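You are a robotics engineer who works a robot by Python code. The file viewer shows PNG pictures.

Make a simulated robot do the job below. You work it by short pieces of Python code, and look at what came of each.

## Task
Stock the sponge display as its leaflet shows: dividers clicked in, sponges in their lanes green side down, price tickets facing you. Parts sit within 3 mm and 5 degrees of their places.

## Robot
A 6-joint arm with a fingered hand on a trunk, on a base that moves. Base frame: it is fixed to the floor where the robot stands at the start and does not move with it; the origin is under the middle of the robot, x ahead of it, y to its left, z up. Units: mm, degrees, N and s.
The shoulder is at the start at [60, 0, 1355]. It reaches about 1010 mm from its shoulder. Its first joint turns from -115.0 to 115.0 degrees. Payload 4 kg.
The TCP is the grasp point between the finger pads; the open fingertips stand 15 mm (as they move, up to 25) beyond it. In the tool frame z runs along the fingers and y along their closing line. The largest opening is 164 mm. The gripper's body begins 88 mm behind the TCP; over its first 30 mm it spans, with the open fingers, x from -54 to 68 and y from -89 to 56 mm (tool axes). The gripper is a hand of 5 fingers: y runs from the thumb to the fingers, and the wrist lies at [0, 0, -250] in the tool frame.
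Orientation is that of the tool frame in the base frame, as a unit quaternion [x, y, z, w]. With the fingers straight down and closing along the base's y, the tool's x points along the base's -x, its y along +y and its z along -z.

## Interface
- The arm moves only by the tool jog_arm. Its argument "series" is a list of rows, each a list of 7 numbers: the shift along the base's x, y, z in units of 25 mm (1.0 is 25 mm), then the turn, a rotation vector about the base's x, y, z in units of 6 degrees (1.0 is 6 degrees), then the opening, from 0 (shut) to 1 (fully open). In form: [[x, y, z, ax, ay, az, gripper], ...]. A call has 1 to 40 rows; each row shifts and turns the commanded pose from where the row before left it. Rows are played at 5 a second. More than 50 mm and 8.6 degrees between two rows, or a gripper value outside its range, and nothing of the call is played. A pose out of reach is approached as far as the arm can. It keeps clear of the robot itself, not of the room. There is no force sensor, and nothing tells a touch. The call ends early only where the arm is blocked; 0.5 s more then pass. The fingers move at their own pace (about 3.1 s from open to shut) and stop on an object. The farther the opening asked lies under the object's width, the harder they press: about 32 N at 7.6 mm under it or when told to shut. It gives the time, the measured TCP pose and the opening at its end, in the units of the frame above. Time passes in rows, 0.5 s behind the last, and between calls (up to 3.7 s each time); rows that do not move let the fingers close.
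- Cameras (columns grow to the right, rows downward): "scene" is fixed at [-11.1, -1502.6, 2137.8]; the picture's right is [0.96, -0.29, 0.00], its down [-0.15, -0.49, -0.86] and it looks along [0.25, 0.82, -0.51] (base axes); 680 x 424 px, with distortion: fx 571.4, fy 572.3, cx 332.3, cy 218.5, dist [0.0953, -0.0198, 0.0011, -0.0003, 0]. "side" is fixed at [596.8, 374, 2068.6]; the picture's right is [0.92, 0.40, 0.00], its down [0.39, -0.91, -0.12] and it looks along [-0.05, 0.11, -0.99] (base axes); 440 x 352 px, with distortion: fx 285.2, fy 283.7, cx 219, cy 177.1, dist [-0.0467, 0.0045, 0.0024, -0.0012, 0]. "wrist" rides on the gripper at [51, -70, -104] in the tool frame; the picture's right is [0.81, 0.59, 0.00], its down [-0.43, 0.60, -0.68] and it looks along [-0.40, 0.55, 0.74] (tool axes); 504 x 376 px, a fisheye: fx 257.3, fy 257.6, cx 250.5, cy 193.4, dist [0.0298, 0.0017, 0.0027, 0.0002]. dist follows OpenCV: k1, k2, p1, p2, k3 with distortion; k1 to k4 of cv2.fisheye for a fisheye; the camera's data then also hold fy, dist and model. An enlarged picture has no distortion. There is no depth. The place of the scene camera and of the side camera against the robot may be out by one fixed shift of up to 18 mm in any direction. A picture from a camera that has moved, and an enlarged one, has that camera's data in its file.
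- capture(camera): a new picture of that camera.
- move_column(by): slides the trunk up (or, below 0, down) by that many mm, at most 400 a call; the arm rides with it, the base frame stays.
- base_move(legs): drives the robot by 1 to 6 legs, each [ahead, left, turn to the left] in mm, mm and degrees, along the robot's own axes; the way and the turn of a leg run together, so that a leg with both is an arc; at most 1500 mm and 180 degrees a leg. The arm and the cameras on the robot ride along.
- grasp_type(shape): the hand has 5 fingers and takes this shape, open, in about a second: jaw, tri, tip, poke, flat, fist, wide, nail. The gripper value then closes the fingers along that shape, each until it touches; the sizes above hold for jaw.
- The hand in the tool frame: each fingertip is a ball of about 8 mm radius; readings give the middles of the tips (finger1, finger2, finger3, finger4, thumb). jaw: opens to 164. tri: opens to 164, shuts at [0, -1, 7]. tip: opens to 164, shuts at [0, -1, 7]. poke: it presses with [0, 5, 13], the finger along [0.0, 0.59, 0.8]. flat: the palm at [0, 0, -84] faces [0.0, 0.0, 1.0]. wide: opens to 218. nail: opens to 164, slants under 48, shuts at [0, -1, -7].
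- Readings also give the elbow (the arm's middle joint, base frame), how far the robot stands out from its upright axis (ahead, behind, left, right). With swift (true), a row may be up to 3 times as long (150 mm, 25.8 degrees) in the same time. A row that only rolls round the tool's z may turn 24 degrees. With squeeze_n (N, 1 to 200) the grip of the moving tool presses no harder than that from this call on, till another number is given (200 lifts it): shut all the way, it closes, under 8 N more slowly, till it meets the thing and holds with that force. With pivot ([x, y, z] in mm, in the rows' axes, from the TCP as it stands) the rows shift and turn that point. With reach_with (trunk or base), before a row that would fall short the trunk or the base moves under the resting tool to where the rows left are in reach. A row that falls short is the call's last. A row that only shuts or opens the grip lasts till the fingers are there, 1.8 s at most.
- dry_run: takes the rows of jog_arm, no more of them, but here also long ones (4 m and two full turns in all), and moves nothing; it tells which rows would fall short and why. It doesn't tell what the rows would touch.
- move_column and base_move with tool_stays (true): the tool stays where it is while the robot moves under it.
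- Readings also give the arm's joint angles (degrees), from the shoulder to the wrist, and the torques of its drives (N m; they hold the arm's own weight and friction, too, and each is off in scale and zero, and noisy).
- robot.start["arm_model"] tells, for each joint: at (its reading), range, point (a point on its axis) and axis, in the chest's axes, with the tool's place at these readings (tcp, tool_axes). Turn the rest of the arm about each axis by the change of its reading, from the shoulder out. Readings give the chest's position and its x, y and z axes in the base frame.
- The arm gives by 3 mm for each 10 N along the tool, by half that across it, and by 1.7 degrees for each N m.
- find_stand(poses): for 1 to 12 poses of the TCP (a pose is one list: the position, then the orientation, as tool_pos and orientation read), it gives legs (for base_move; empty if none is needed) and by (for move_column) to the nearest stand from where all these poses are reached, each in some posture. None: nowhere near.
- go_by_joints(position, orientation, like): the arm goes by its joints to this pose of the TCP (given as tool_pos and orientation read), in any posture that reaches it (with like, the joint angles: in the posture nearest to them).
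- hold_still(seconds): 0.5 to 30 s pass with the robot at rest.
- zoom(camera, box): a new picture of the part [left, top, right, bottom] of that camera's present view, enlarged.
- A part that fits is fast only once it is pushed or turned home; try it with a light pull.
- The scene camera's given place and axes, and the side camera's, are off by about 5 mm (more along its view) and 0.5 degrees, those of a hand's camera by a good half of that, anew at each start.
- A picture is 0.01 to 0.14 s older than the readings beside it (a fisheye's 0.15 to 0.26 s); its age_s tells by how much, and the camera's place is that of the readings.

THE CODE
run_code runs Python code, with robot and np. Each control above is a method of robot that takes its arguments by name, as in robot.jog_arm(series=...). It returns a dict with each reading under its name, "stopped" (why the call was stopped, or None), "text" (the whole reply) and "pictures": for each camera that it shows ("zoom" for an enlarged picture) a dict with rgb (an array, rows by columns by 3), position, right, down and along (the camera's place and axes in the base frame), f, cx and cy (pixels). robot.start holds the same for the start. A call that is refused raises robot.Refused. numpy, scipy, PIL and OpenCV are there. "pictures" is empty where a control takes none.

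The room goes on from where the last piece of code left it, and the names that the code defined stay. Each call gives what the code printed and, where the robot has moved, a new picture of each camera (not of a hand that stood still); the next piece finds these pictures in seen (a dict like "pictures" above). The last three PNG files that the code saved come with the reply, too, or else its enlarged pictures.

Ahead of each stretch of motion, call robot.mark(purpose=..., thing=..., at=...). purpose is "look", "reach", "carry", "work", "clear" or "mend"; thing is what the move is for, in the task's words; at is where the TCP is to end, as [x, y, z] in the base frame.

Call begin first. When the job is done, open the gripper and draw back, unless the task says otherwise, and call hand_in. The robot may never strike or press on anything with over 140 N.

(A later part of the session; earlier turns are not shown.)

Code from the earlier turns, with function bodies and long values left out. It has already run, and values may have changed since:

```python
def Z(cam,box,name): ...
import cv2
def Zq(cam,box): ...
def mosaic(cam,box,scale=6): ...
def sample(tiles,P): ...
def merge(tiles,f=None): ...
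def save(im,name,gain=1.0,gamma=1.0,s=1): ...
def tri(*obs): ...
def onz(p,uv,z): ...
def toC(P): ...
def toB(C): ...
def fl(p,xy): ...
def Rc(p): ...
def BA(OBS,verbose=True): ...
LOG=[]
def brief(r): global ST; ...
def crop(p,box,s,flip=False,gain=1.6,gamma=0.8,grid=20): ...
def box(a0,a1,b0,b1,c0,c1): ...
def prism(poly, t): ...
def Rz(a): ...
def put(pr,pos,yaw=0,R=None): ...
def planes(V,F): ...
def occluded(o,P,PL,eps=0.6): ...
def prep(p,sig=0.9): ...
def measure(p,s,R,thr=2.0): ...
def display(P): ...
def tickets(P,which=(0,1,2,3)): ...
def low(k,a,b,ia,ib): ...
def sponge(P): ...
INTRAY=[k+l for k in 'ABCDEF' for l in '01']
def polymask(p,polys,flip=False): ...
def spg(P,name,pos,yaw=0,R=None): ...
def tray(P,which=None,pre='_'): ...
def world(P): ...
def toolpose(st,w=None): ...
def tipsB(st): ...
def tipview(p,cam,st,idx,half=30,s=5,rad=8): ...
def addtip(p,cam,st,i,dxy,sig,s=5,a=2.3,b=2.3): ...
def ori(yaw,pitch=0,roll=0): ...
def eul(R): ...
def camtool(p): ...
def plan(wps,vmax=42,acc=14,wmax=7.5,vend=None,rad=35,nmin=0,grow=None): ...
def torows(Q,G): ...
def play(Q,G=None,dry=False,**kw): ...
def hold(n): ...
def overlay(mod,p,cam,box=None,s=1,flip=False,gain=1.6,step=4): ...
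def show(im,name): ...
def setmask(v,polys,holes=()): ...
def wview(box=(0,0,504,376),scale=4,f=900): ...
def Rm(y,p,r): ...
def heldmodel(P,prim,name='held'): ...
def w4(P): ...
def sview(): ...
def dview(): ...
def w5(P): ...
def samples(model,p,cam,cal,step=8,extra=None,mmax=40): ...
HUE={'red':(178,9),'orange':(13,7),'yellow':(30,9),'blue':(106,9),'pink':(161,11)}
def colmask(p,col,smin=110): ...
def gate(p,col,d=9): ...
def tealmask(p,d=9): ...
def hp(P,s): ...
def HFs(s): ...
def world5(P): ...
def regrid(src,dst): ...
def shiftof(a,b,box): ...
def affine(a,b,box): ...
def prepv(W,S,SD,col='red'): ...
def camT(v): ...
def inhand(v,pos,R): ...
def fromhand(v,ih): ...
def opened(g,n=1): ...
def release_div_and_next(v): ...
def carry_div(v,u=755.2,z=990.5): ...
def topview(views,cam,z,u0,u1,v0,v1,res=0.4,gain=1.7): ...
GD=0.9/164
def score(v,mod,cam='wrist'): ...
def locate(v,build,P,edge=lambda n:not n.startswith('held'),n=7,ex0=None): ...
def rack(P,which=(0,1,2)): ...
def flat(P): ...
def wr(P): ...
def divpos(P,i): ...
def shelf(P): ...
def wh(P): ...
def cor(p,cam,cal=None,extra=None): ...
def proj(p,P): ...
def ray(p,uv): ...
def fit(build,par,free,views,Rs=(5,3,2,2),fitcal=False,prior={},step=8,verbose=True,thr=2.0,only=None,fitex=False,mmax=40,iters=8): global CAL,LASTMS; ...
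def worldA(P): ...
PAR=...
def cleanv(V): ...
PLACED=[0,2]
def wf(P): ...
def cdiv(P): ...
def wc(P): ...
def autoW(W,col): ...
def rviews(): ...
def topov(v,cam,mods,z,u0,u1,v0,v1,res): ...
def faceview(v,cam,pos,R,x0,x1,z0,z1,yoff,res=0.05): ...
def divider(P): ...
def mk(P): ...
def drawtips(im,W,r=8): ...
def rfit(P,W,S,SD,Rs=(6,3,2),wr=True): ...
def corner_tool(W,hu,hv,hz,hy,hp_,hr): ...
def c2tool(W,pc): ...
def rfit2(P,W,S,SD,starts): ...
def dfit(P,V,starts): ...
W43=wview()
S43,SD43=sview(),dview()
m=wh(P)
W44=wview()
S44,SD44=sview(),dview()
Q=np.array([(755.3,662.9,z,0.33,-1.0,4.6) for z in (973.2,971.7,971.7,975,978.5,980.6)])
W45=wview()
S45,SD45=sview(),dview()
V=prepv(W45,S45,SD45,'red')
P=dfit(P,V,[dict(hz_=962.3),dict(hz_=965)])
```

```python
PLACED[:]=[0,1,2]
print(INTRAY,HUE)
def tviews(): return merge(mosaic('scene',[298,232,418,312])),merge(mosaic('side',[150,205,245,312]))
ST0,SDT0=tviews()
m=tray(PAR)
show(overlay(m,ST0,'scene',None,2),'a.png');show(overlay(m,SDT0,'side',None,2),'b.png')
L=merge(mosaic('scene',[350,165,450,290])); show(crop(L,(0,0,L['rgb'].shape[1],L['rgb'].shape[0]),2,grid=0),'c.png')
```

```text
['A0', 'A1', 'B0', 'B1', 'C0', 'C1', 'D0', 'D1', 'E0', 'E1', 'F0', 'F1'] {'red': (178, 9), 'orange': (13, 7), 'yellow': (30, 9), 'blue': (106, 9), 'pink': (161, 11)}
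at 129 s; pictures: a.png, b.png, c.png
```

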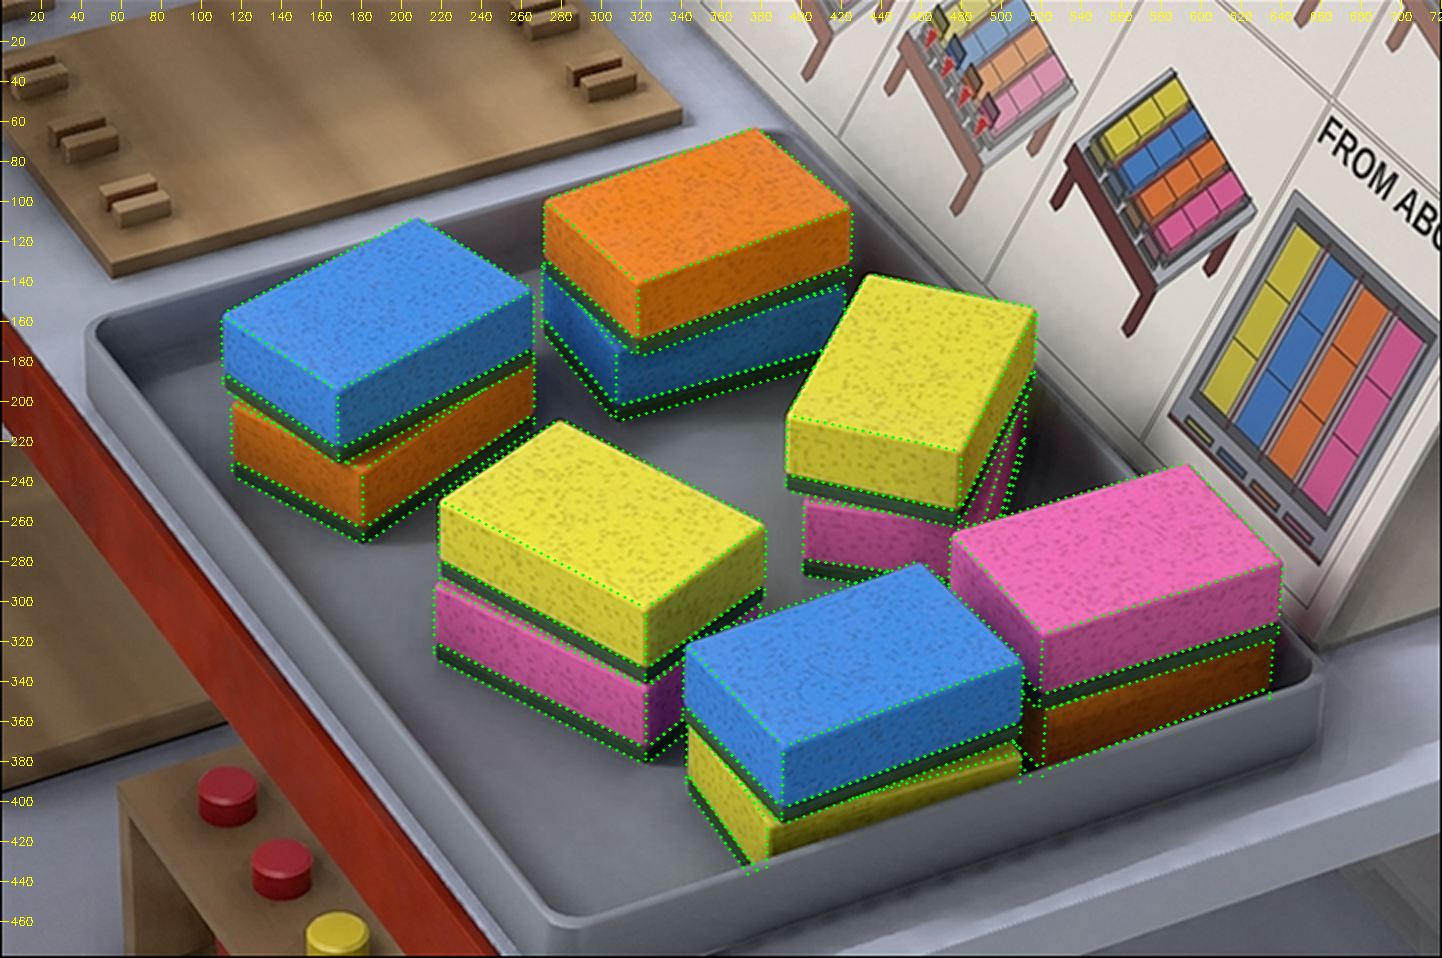

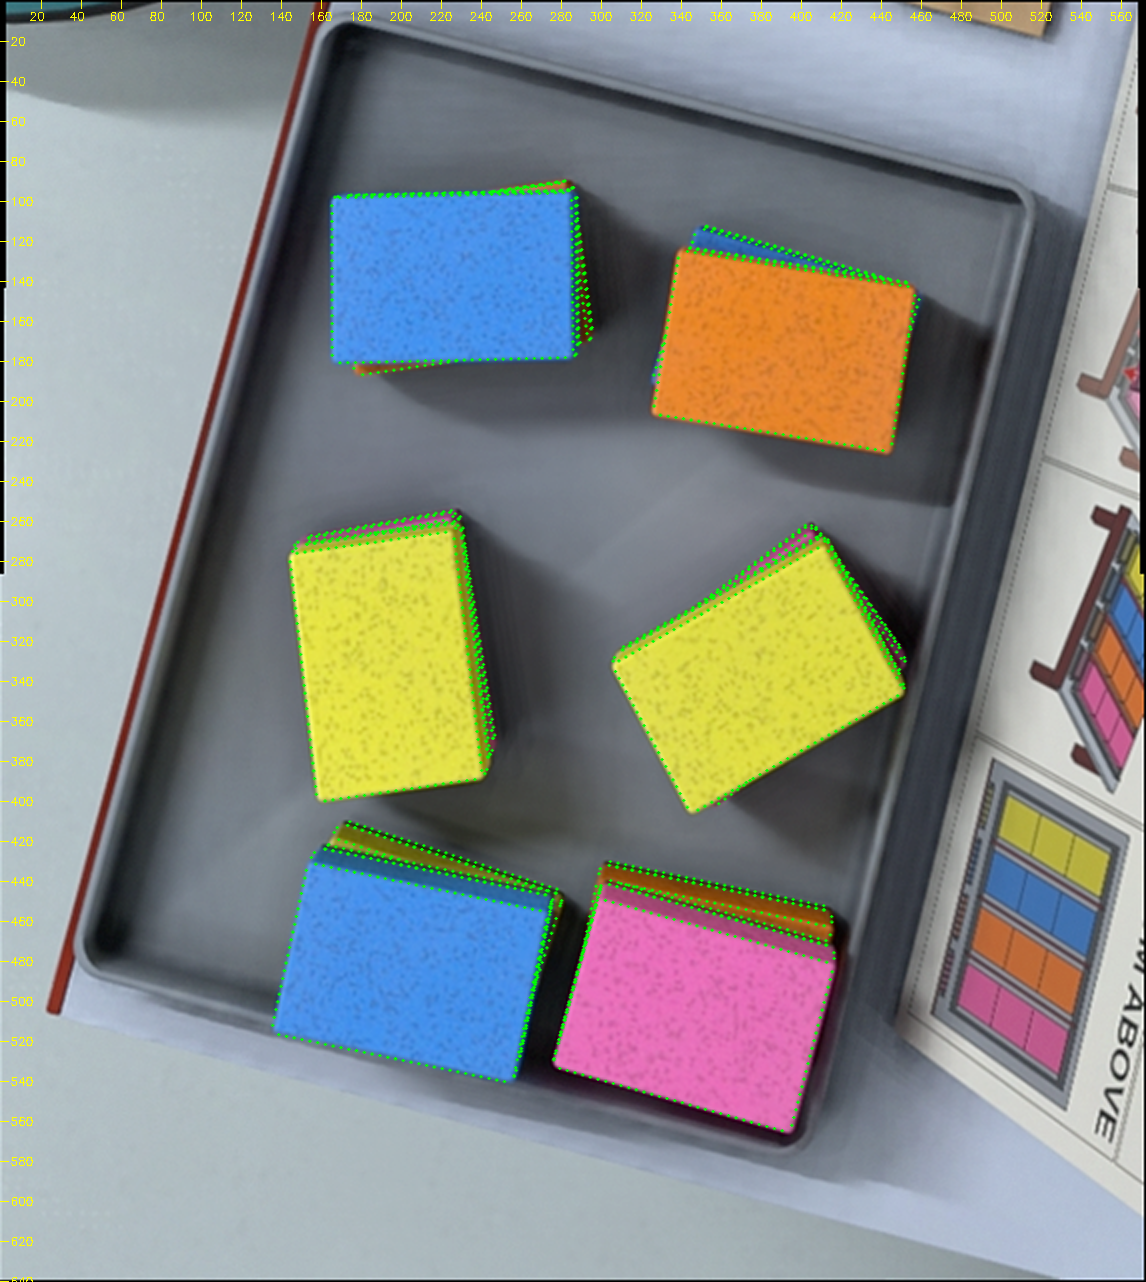

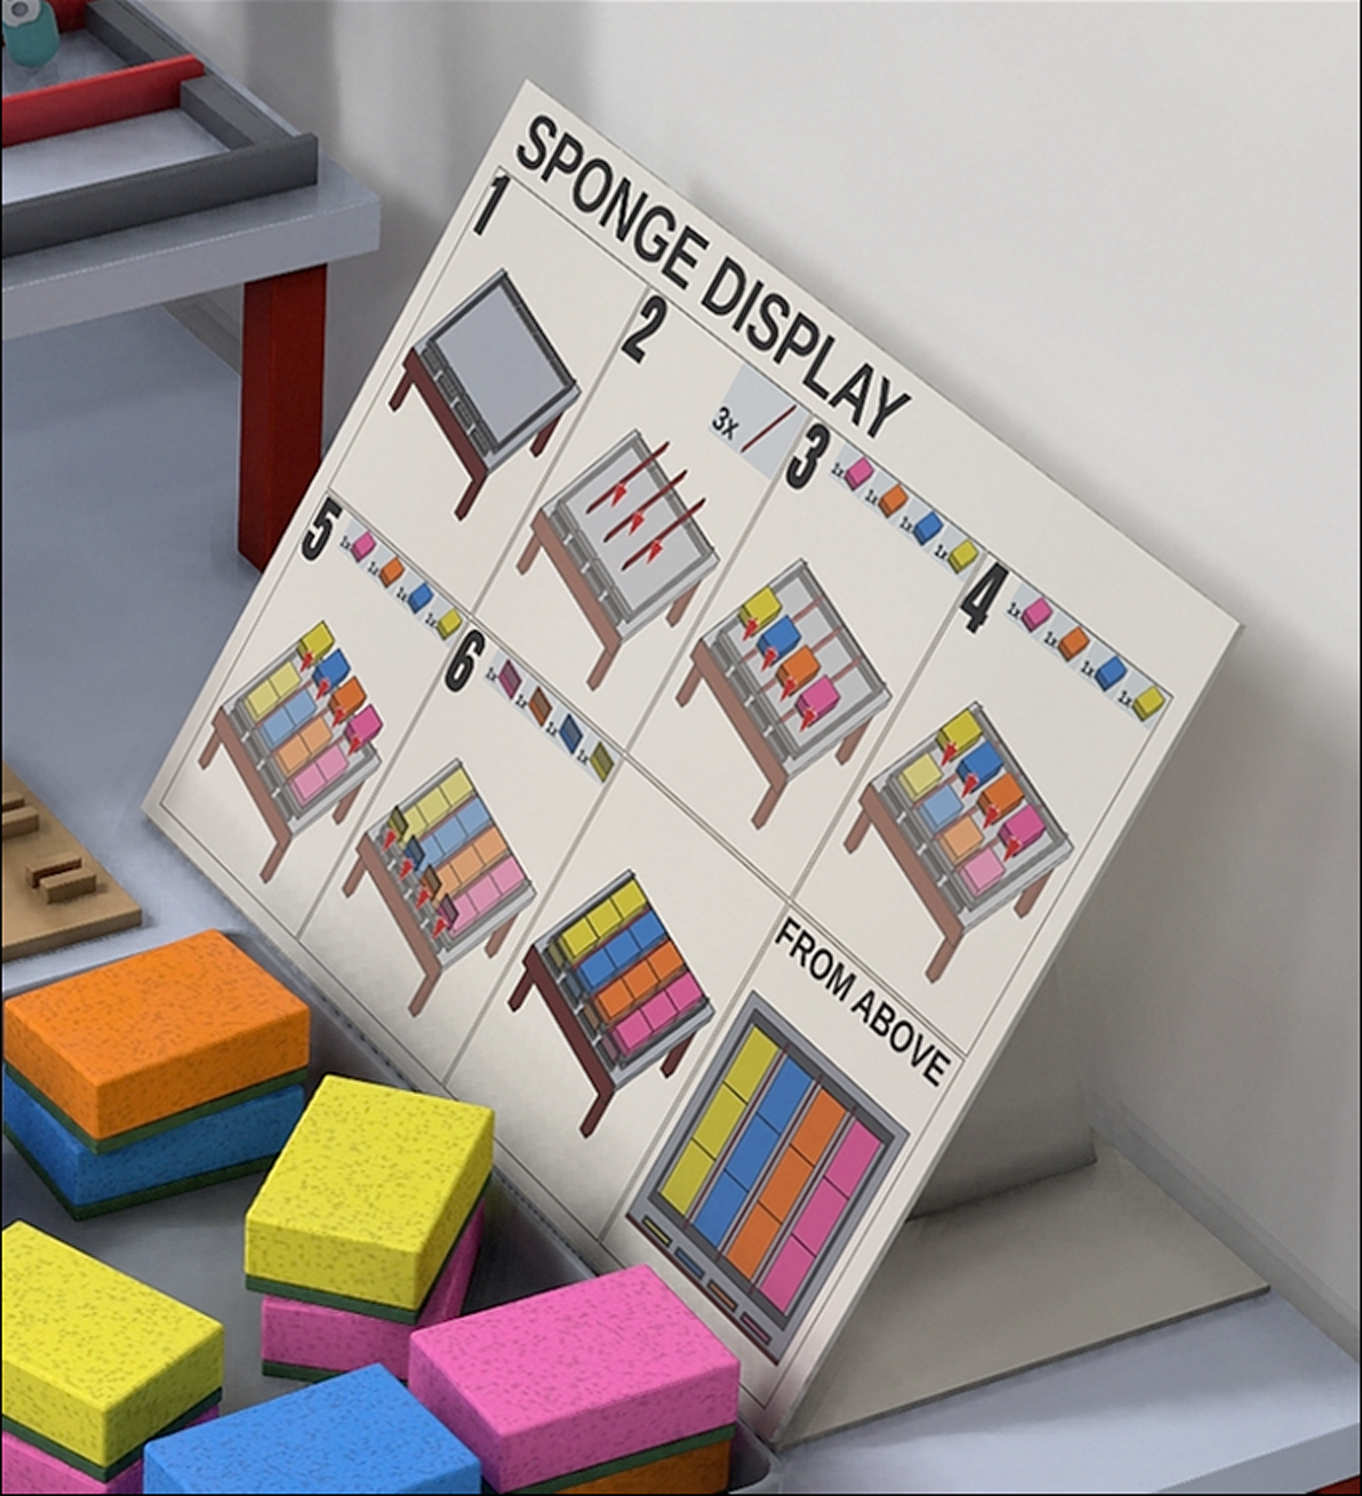

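```python
za=robot.zoom(camera='side',box=[222,268,252,298])['pictures']['zoom']; zb=robot.zoom(camera='scene',box=[392,242,422,272])['pictures']['zoom']
print(za['rgb'].shape,zb['rgb'].shape)
show(cv2.resize(np.clip(255*(za['rgb']*1.7/255).clip(0,1)**.8,0,255).astype(np.uint8),None,fx=3,fy=3,interpolation=cv2.INTER_CUBIC),'a.png')
show(cv2.resize(np.clip(255*(zb['rgb']*1.7/255).clip(0,1)**.8,0,255).astype(np.uint8),None,fx=2.5,fy=2.5,interpolation=cv2.INTER_CUBIC),'b.png')
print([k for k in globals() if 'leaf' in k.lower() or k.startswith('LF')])
```

```text
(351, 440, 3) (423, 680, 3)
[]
at 129 s; pictures: a.png, b.png
```

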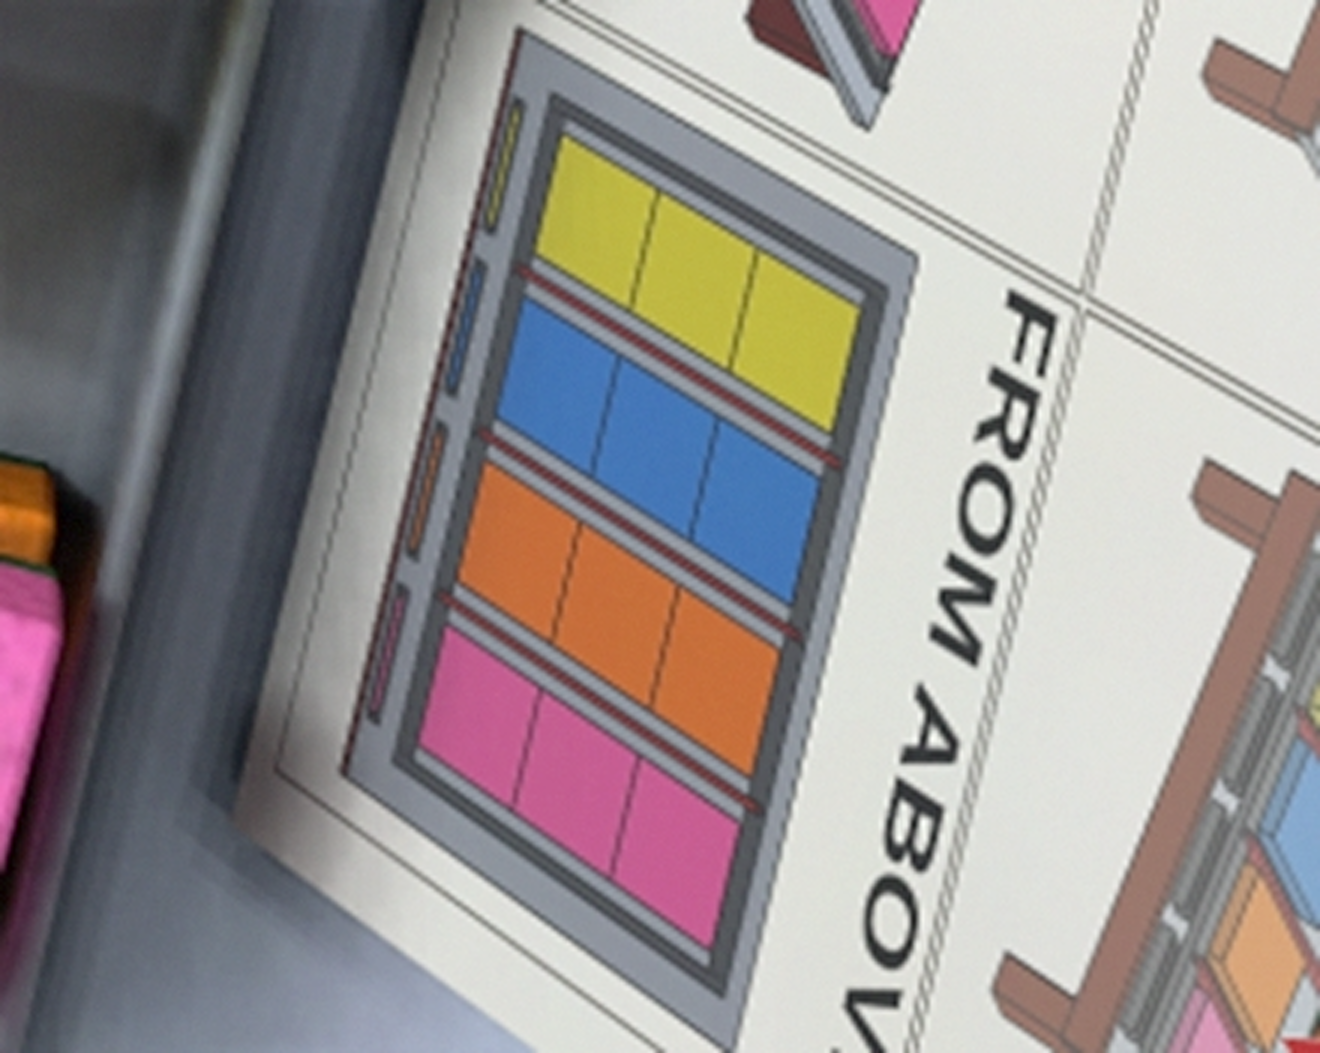

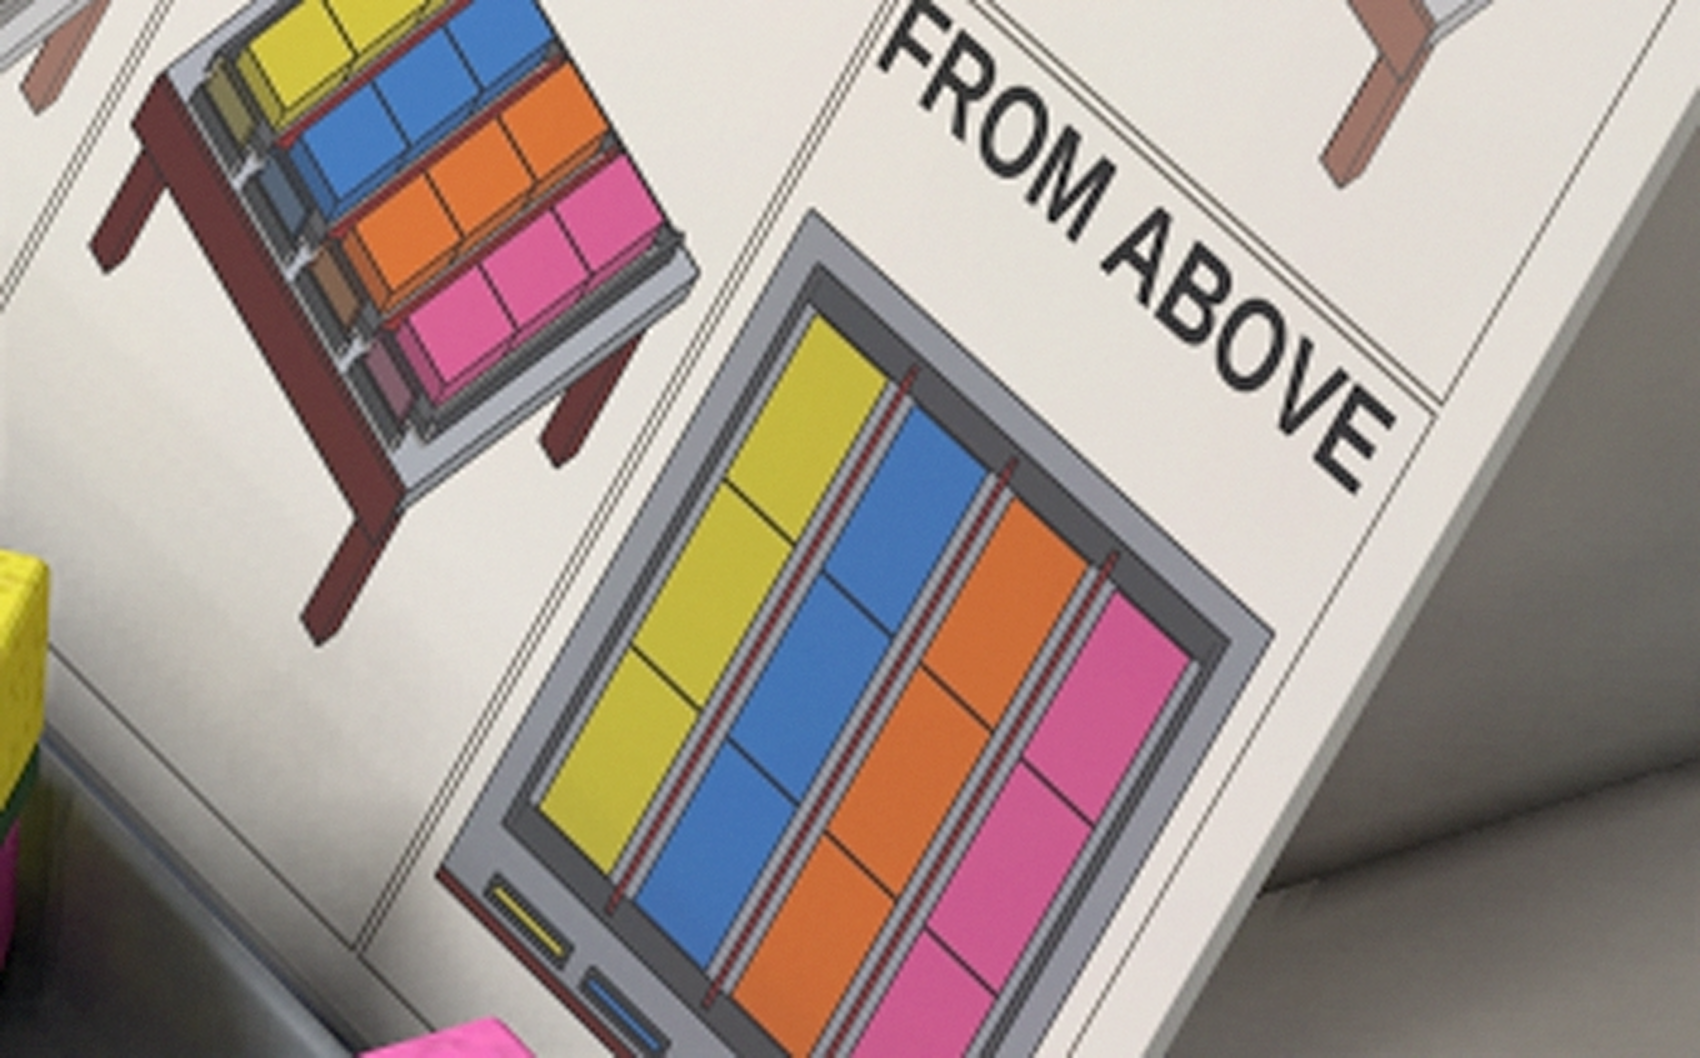

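```python
src=(np.array([(552,97),(888,289),(725,997),(393,762)],np.float32)+.5)/3-.5
dst=np.array([(-145.35,160.85),(145.35,160.85),(145.35,-160.85),(-145.35,-160.85)],np.float32)
Hm=cv2.getPerspectiveTransform(dst,src); uu,vv=np.meshgrid(np.arange(-200,170,.25),np.arange(190,-190,-.25))
q=np.stack([uu,vv,0*uu+1],-1)@Hm.T; im=cv2.remap(za['rgb'],(q[...,0]/q[...,2]).astype(np.float32),(q[...,1]/q[...,2]).astype(np.float32),cv2.INTER_CUBIC)
g=im.astype(float).max(2)
from scipy.signal import find_peaks
for vc in (117.7,39.2,-39.2,-117.7):
    pr=g[(np.abs(vv[:,0]-vc)<18)].mean(0); d=np.gradient(cv2.GaussianBlur(pr[None],(0,0),2)[0])
    pk=find_peaks(-cv2.GaussianBlur(pr[None],(0,0),2)[0],prominence=8)[0]; e=find_peaks(np.abs(d),height=.8,distance=8)[0]
    print(vc,'dark',uu[0,pk].tolist(),'edges',uu[0,e].tolist())
pr=g[:,(np.abs(uu[0])<30)].mean(1); d=np.gradient(cv2.GaussianBlur(pr[None],(0,0),2)[0]); print('v dark',vv[find_peaks(-pr,prominence=8)[0],0].tolist())
show(np.clip(255*(im*1.7/255).clip(0,1)**.8,0,255).astype(np.uint8)[::2,::2],'a.png')
```

```text
117.7 dark [-184.25, -176.25, -166.75, -133.75, -44.25, 42.25, 131.0, 159.75] edges [-188.0, -182.25, -178.25, -173.5, -169.0, -164.0, -148.25, -129.5, -46.75, -41.5, 39.75, 44.75, 127.25, 132.75, 146.25, 157.75, 162.75]
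39.2 dark [-184.0, -167.0, -143.5, -44.0, 42.0, 142.25, 159.5] edges [-187.75, -182.0, -173.0, -169.0, -164.0, -148.0, -128.75, -46.75, -41.25, 39.5, 44.75, 126.75, 146.0, 157.5, 162.5]
-39.2 dark [-183.5, -166.5, -133.75, -44.0, 42.0, 131.0, 159.25] edges [-187.5, -181.5, -173.0, -168.75, -164.0, -147.75, -128.75, -46.75, -41.5, 39.25, 44.5, 126.5, 145.75, 157.5, 162.25]
-117.7 dark [-183.25, -166.25, -143.25, -44.0, 41.75, 130.5, 158.75] edges [-187.0, -181.25, -172.75, -168.25, -163.5, -147.5, -128.75, -46.75, -41.5, 39.25, 44.5, 126.25, 145.25, 157.0, 161.75]
v dark [181.5, 156.5, 148.0, 88.25, 80.0, 68.5, 9.5, 0.75, -9.75, -69.25, -77.5, -88.5, -147.5, -156.0, -180.5]
at 129 s; pictures: a.png
```

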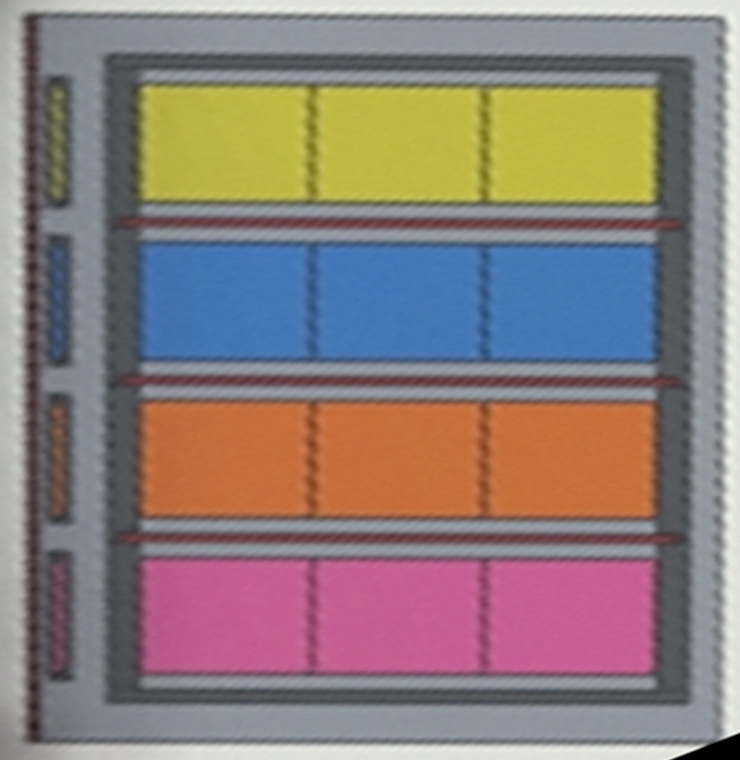

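```python
LANE={'yellow':117.7,'blue':39.23,'orange':-39.23,'pink':-117.7}
COL=dict(A1='blue',B1='orange',C1='yellow',D1='yellow',E1='blue',F1='pink',A0='orange',B0='blue',C0='pink',D0='pink',E0='yellow',F0='orange')
def sppos(col,row): return np.array([PAR['du'],PAR['dv'],PAR['dz']])+Rz(PAR['dyaw'])@[(row-1)*86.,LANE[col],0]
def grasp_pose(k,psi=None,along=0,side=3.3,depth=3.2,pitch=0):
    y=PAR[k+'y']; psi=((y+90)%180-90) if psi is None else y+180*round((psi-y)/180)
    p=np.array([PAR[k+'u'],PAR[k+'v'],PAR['sz']+PAR['sh']*(int(k[1])+1)-depth+6.5])+Rz(psi)@[along,side,0]
    return np.r_[p,psi,pitch,0]
# tray walls
P=dict(PAR)
def trayw(P): return {k.replace('_','x'):v for k,v in tray(P).items()}
for p in (ST0,SDT0): p['edge']=lambda n:n.startswith('xtray'); p.pop('mask',None)
P=fit(trayw,P,['tu','tv','tyaw','ta','tb','tz','tt'],[(ST0,'scene'),(SDT0,'side')],Rs=(5,3,2))
show(overlay(trayw(P),ST0,'scene',(230,280,721,480),3),'a.png'); show(overlay(trayw(P),SDT0,'side',(20,380,480,600),3),'b.png')
g=grasp_pose('C1'); print(g)
Q=plan([(755.3,662.9,1022,0,0,1),(700,430,1025,-22,0,0),(g[0],g[1],g[2]+55,g[3],0,0),g],vmax=42,acc=12,vend=6,rad=[30,120,40])
print(np.round(Q,1)); r=play(Q,76/164,dry=True)
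```

```text
cost 118.4 n [285, 363] med px [0.68, 0.74]
tu=592.42(0.09), tv=66.07(0.13), tyaw=-0.17(0.04), ta=135.56(0.10), tb=172.27(0.12), tz=834.31(0.15), tt=3.04(0.13)
[547.2  35.2 868.2 -68.5   0.    0. ]
[[ 755.3  662.9  989.9    0.3   -0.8    3.8]
 [ 754.8  661.  1010.5   -0.1   -0.3    2. ]
 [ 748.3  633.4 1022.4   -2.8    0.     0.9]
 [ 738.9  593.7 1022.9   -6.5    0.     0.7]
 [ 729.4  553.7 1023.4  -10.3    0.     0.5]
 [ 719.5  513.7 1023.3  -14.2    0.     0.4]
 [ 708.8  473.9 1021.5  -18.1    0.     0.2]
 [ 697.2  434.6 1017.9  -22.2    0.     0.1]
 [ 684.7  395.7 1012.5  -26.3    0.     0.1]
 [ 671.4  357.4 1005.4  -30.6    0.     0. ]
 [ 657.3  319.7  996.6  -35.     0.     0. ]
 [ 642.9  282.4  986.9  -39.4    0.     0. ]
 [ 628.4  245.   977.3  -43.8    0.     0. ]
 [ 614.   207.7  967.7  -48.2    0.     0. ]
 [ 599.5  170.3  958.   -52.6    0.     0. ]
 [ 585.1  133.   948.4  -57.     0.     0. ]
 [ 571.3   97.4  939.2  -61.1    0.     0. ]
 [ 559.6   67.1  931.2  -64.7    0.     0. ]
 [ 550.8   44.3  918.6  -67.4    0.     0. ]
 [ 547.3   35.4  899.4  -68.4    0.     0. ]
 [ 547.2   35.2  883.2  -68.5    0.     0. ]
 [ 547.2   35.2  872.9  -68.5    0.     0. ]
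 [ 547.2   35.2  868.2  -68.5    0.     0. ]]
23 every row is in reach
fingertips at the last pose, as now bent (base frame): [[464.0, 183.0, 863.0], [538.0, 130.0, 861.0], [543.0, 119.0, 861.0], [556.0, 29.0, 863.0], [528.0, 117.0, 862.0]]
at 129 s; pictures: scene, wrist, side, a.png, b.png
```

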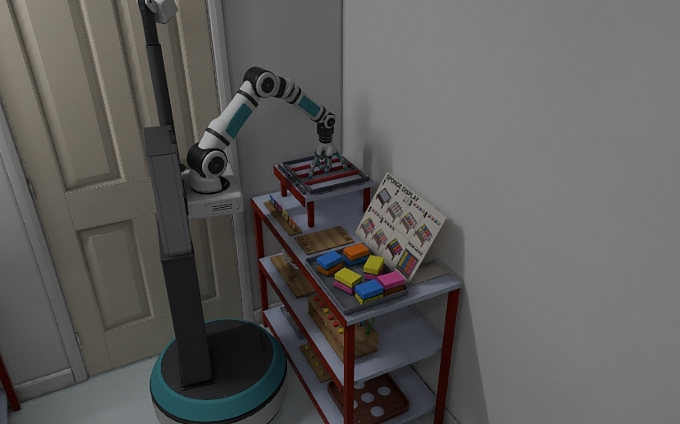

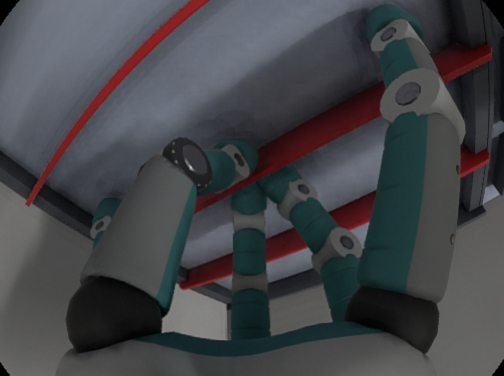

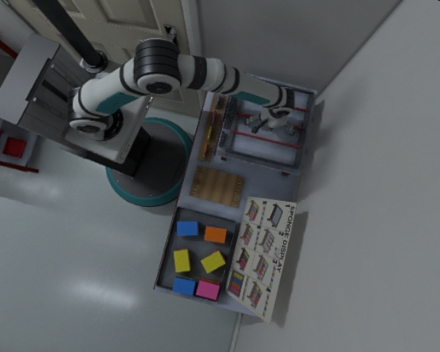

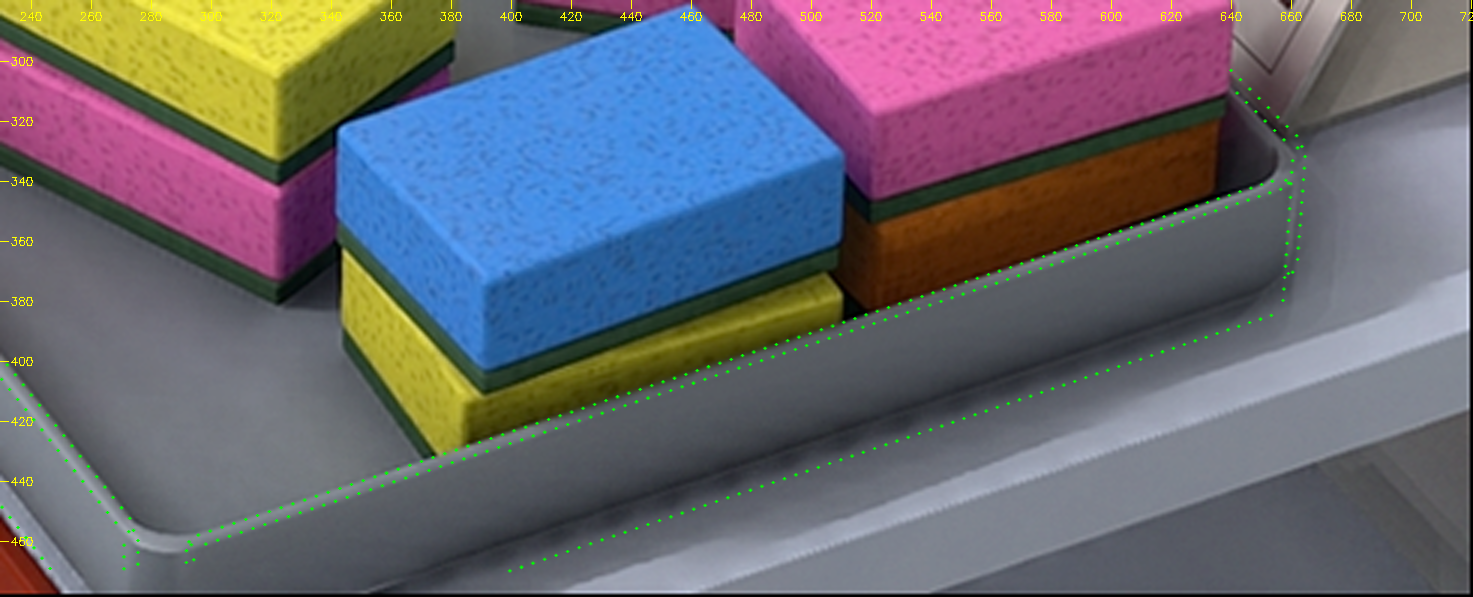

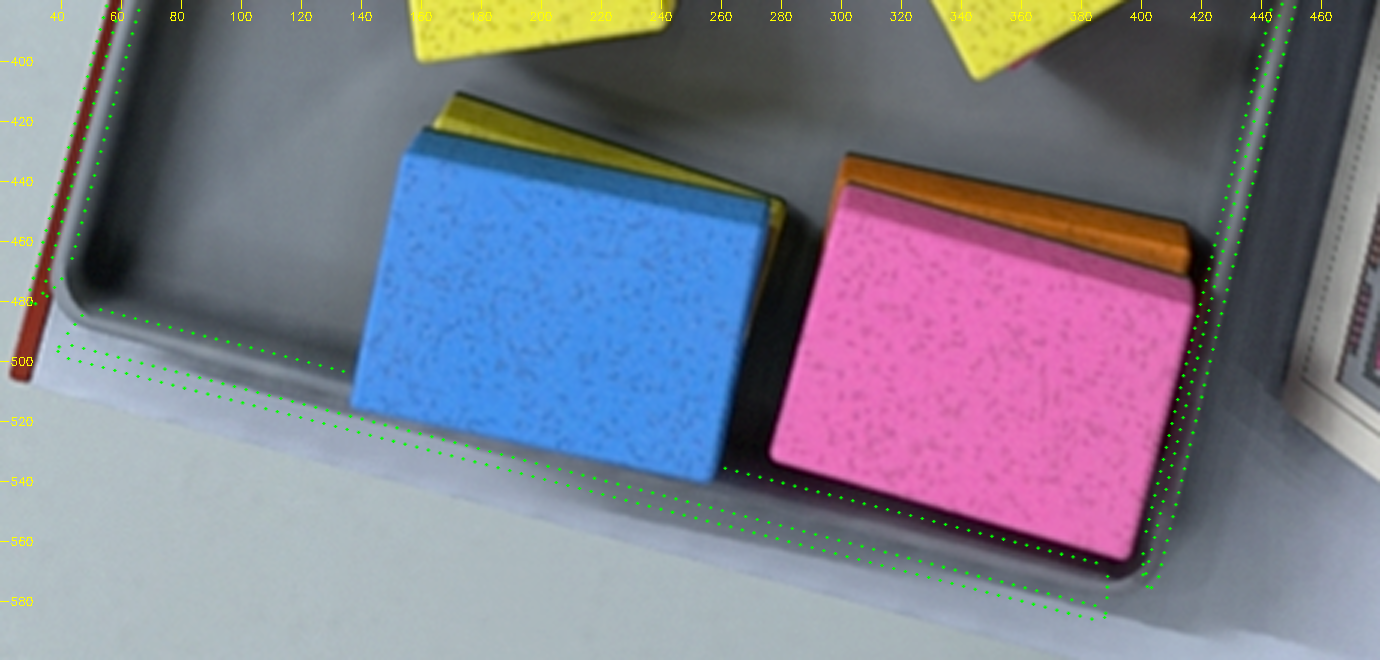

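```python
robot.mark(purpose='clear',thing='middle divider',at=toB([755.3,662.9,978.3]).tolist())
Q=np.array([(755.3,662.9,978.3,0.33,-1.0,4.6)]*2)
r=play(Q,[GD,16/164])
g=grasp_pose('C1')
robot.mark(purpose='reach',thing='yellow sponge',at=toB(g[:3]).tolist())
Q=plan([(755.3,662.9,1022,0,0,1),(700,430,1025,-22,0,0),(g[0],g[1],g[2]+55,g[3],0,0),g],vmax=42,acc=12,vend=6,rad=[30,120,40])
G=np.full(len(Q),78/164); G[0]=24/164
r=play(Q,G)
def trayfit(W,k,free=True):
    autoW(W,COL[k]); W['mask']=tealmask(W,15)|W['mask']; W.pop('gate',None)
    W['ex']=np.zeros(6); locate(W,tray,PAR,edge=lambda n:n.startswith('sp'))
    p,R=toolpose(W['st']); ih=inhand(W,[PAR[k+'u'],PAR[k+'v'],PAR['sz']+PAR['sh']*(int(k[1])+1)],Rz(PAR[k+'y']))
    print('sponge top centre in tool',np.round(c2tool(W,ih[0]),1))
W46=wview(); trayfit(W46,'C1')
show(drawtips(overlay(tray(PAR),W46,'wrist',None,1,True),W46),'c.png')
S46,SD46=tviews(); show(overlay(tray(PAR),S46,'scene',None,2),'a.png')
```

```text
t 130.7 stop None C [754.2 660.6 978.1] rot(cart zyx) [0.31, -0.84, 4.53] open 15.0
 tips [[110.3, -36.5, -8.7], [10.2, 13.3, 6.9], [-9.9, 12.4, 7.0], [-110.7, -35.7, -9.2], [0.1, -17.2, 7.0]]
 j [-25.7, 41.8, 0.0, 88.8, 5.7, 47.2, -77.5] tq [0.36, -26.17, 0.26, -9.63, 0.12, -0.11, -0.35] chest [41.4, 492.3, 1225.2]
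 rows 2 cmd [755.3 662.9 978.3] [0.33, -1.0, 4.6] meas-cmd [-1.1 -2.3 -0.2]
t 136.3 stop None C [546.5  33.7 867.5] rot(cart zyx) [-68.38, 0.24, -0.27] open 78.3
 tips [[113.1, -36.6, -11.4], [28.6, 37.9, 6.7], [-27.7, 38.4, 6.5], [-112.3, -35.3, -10.5], [0.6, -47.1, 6.7]]
 j [40.6, 50.5, 0.0, 92.8, -0.2, 36.7, -71.0] tq [0.02, -26.71, -0.03, -7.91, -0.02, -0.12, -0.32] chest [40.6, 489.7, 1225.0]
 rows 23 cmd [547.2  35.2 868.2] [-68.46, 0.0, 0.0] meas-cmd [-0.7 -1.5 -0.7]
locate [335, 334, 333, 318, 307, 296, 286] [3.01, -0.3, -1.82, -0.57, -0.29, -0.49]
sponge top centre in tool [-0.9 -3.1  4.6]
at 136 s; pictures: scene, wrist, side, c.png, a.png
```

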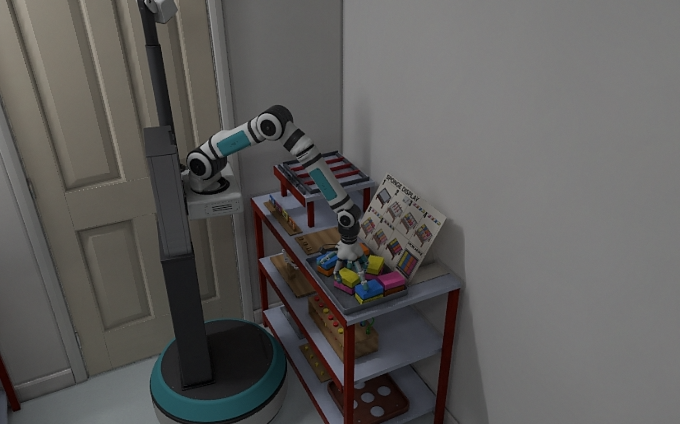

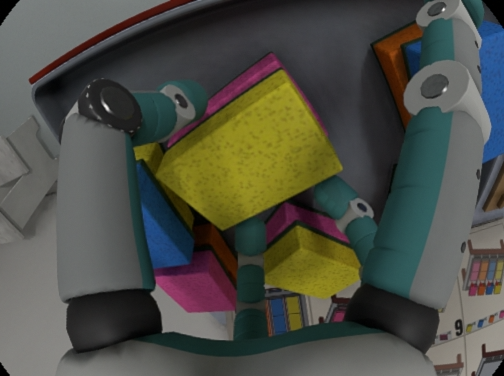

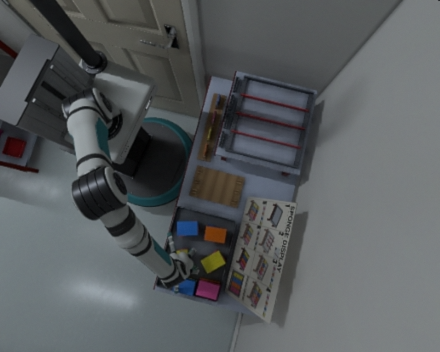

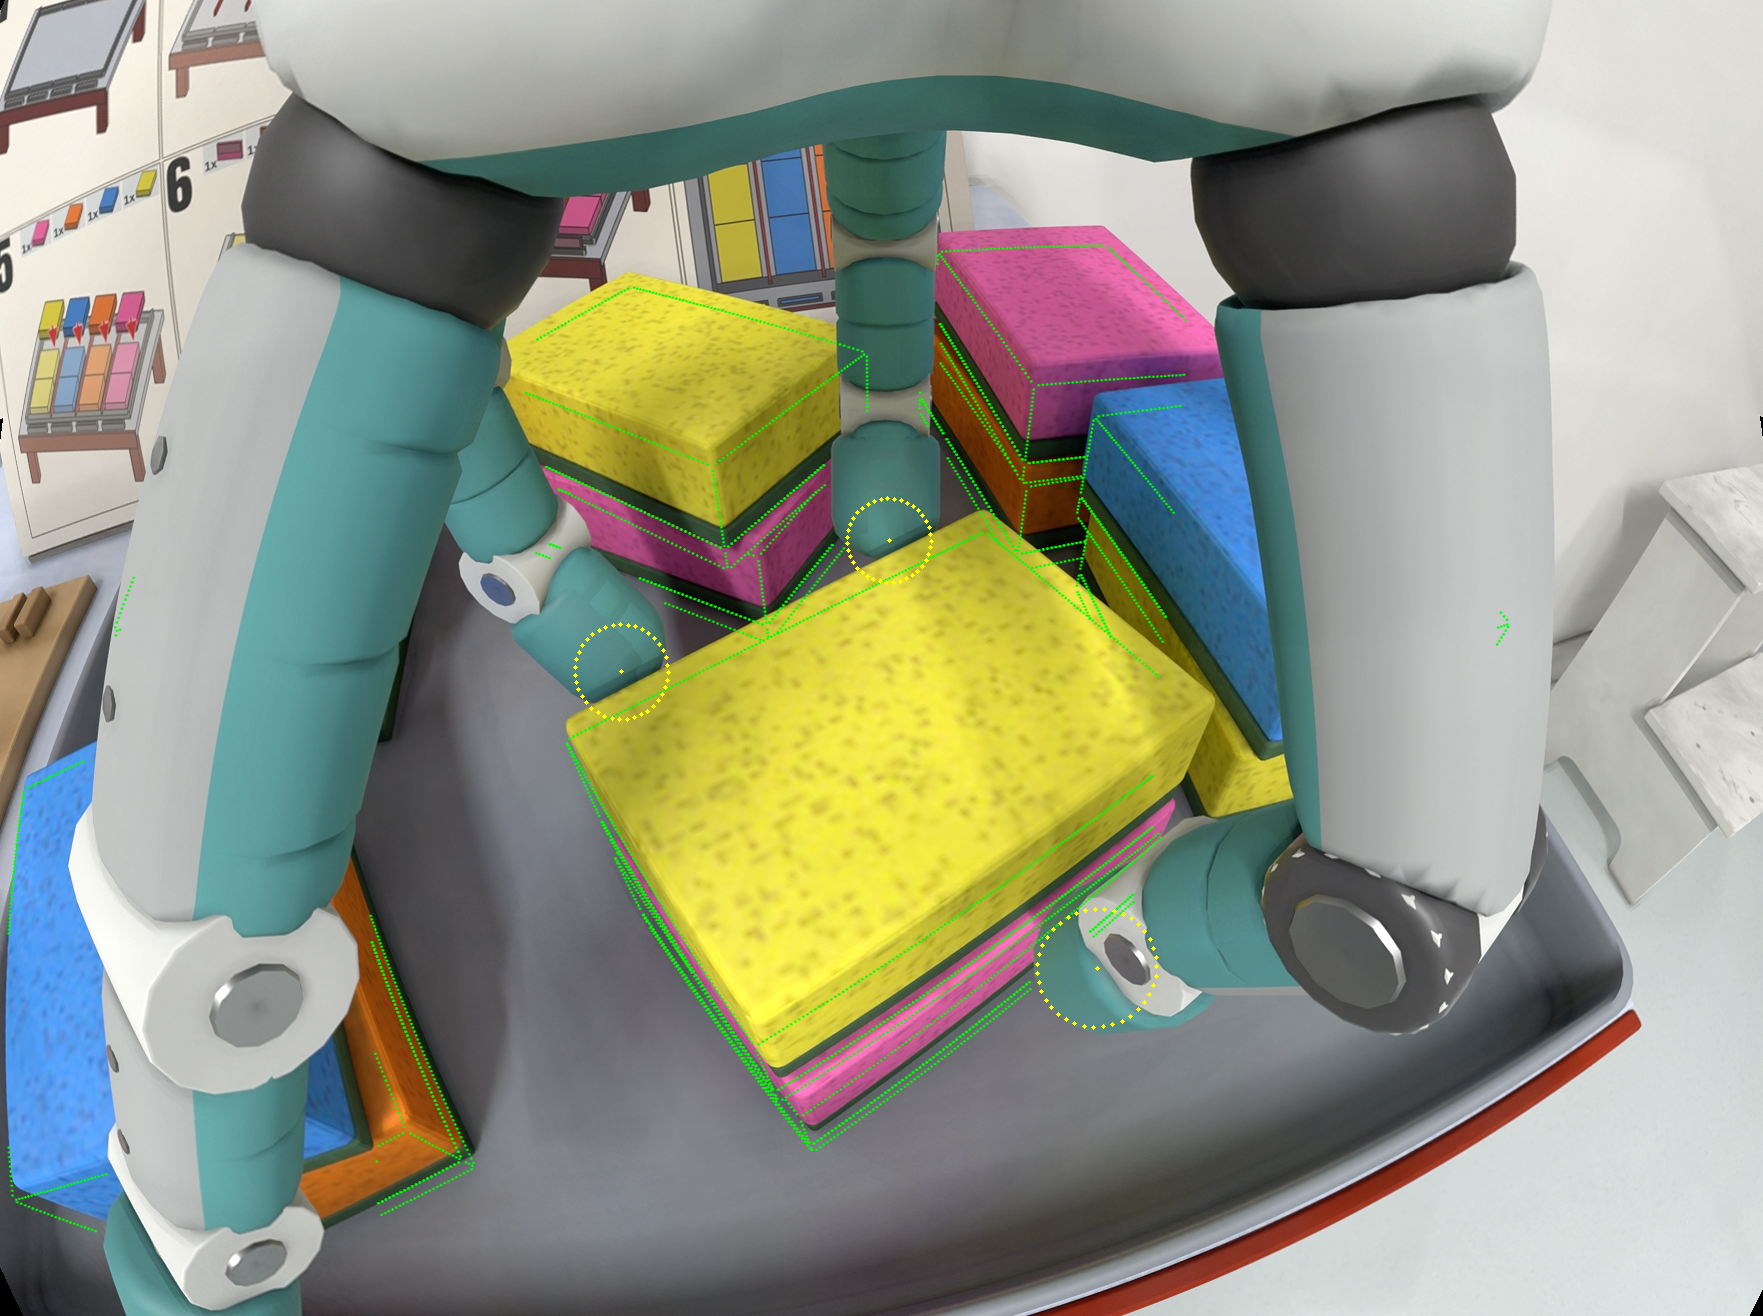

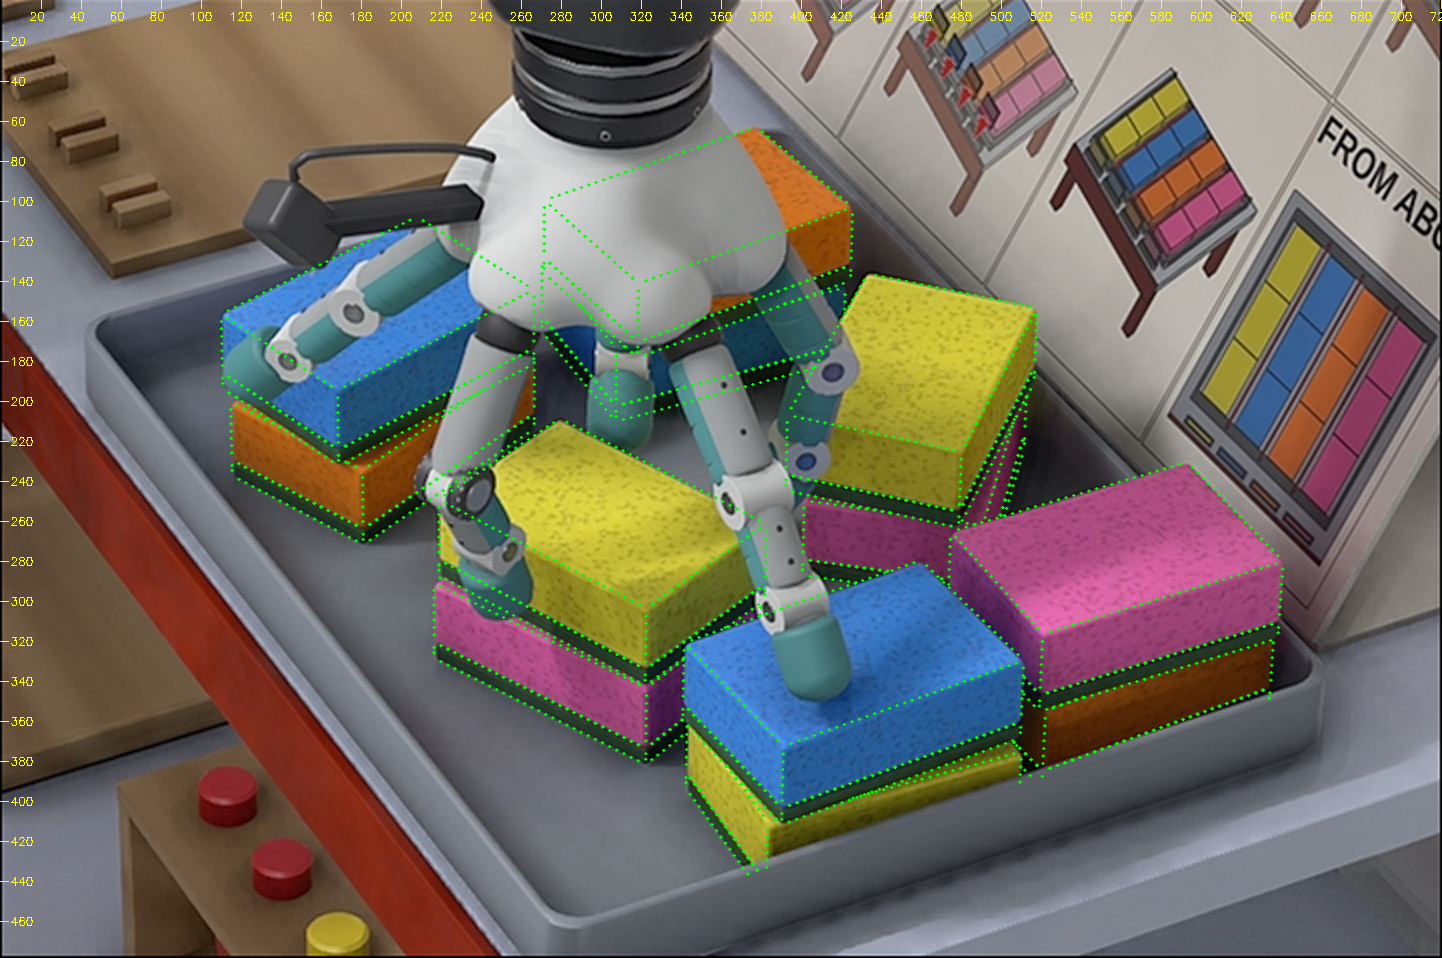

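```python
def smooth(W,k=15):
    W2={a:b for a,b in W.items() if not a.startswith('_')}; W2['rgb']=cv2.medianBlur(cv2.medianBlur(W['rgb'],k),k); return W2
def handmask(W):
    h=cv2.cvtColor(W['rgb'],cv2.COLOR_RGB2HSV); m=np.zeros(h.shape[:2],np.uint8)
    for q in ([(245,0),(1560,0),(1530,110),(1560,300),(1560,900),(1420,1045),(1200,1040),(1080,900),(1290,790),(1205,300),(1185,175),(960,145),(570,210),(500,340),(370,900),(340,1316),(90,1316),(60,860),(220,250)],[(820,130),(950,130),(950,450),(820,450)],[(440,450),(510,340),(600,540),(500,630)]): cv2.fillPoly(m,[np.array(q,np.int32)],1)
    return m[::-1,::-1]|tealmask(W,15)
def wloc(W,build,P,edge,ex0=None,Rs=(22,14,8,4,2)):
    W['mask']=handmask(W); W.pop('gate',None); W['edge']=edge; W['exs']=[3,3,3,.3,.3,.3]; W['ex']=np.zeros(6) if ex0 is None else np.array(ex0,float)
    mod=build(P); fit(lambda P:mod,P,[],[(W,'wrist')],Rs=Rs,fitex=True,step=10)
W46s=smooth(W46)
wloc(W46s,tray,PAR,lambda n:n.startswith('sp'))
k='C1'; ih=inhand(W46s,[PAR[k+'u'],PAR[k+'v'],PAR['sz']+PAR['sh']*(int(k[1])+1)],Rz(PAR[k+'y'])); print(np.round(c2tool(W46s,ih[0]),1))
show(drawtips(overlay(tray(PAR),W46s,'wrist',None,1,True),W46s),'c.png')
```

```text
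cost 197.8 n [1255] med px [0.93]

ex [array([ 1.15, -2.66, -0.57,  0.09,  0.28,  0.13])]
[-1.9 -1.2  1.1]
at 136 s; pictures: c.png
```

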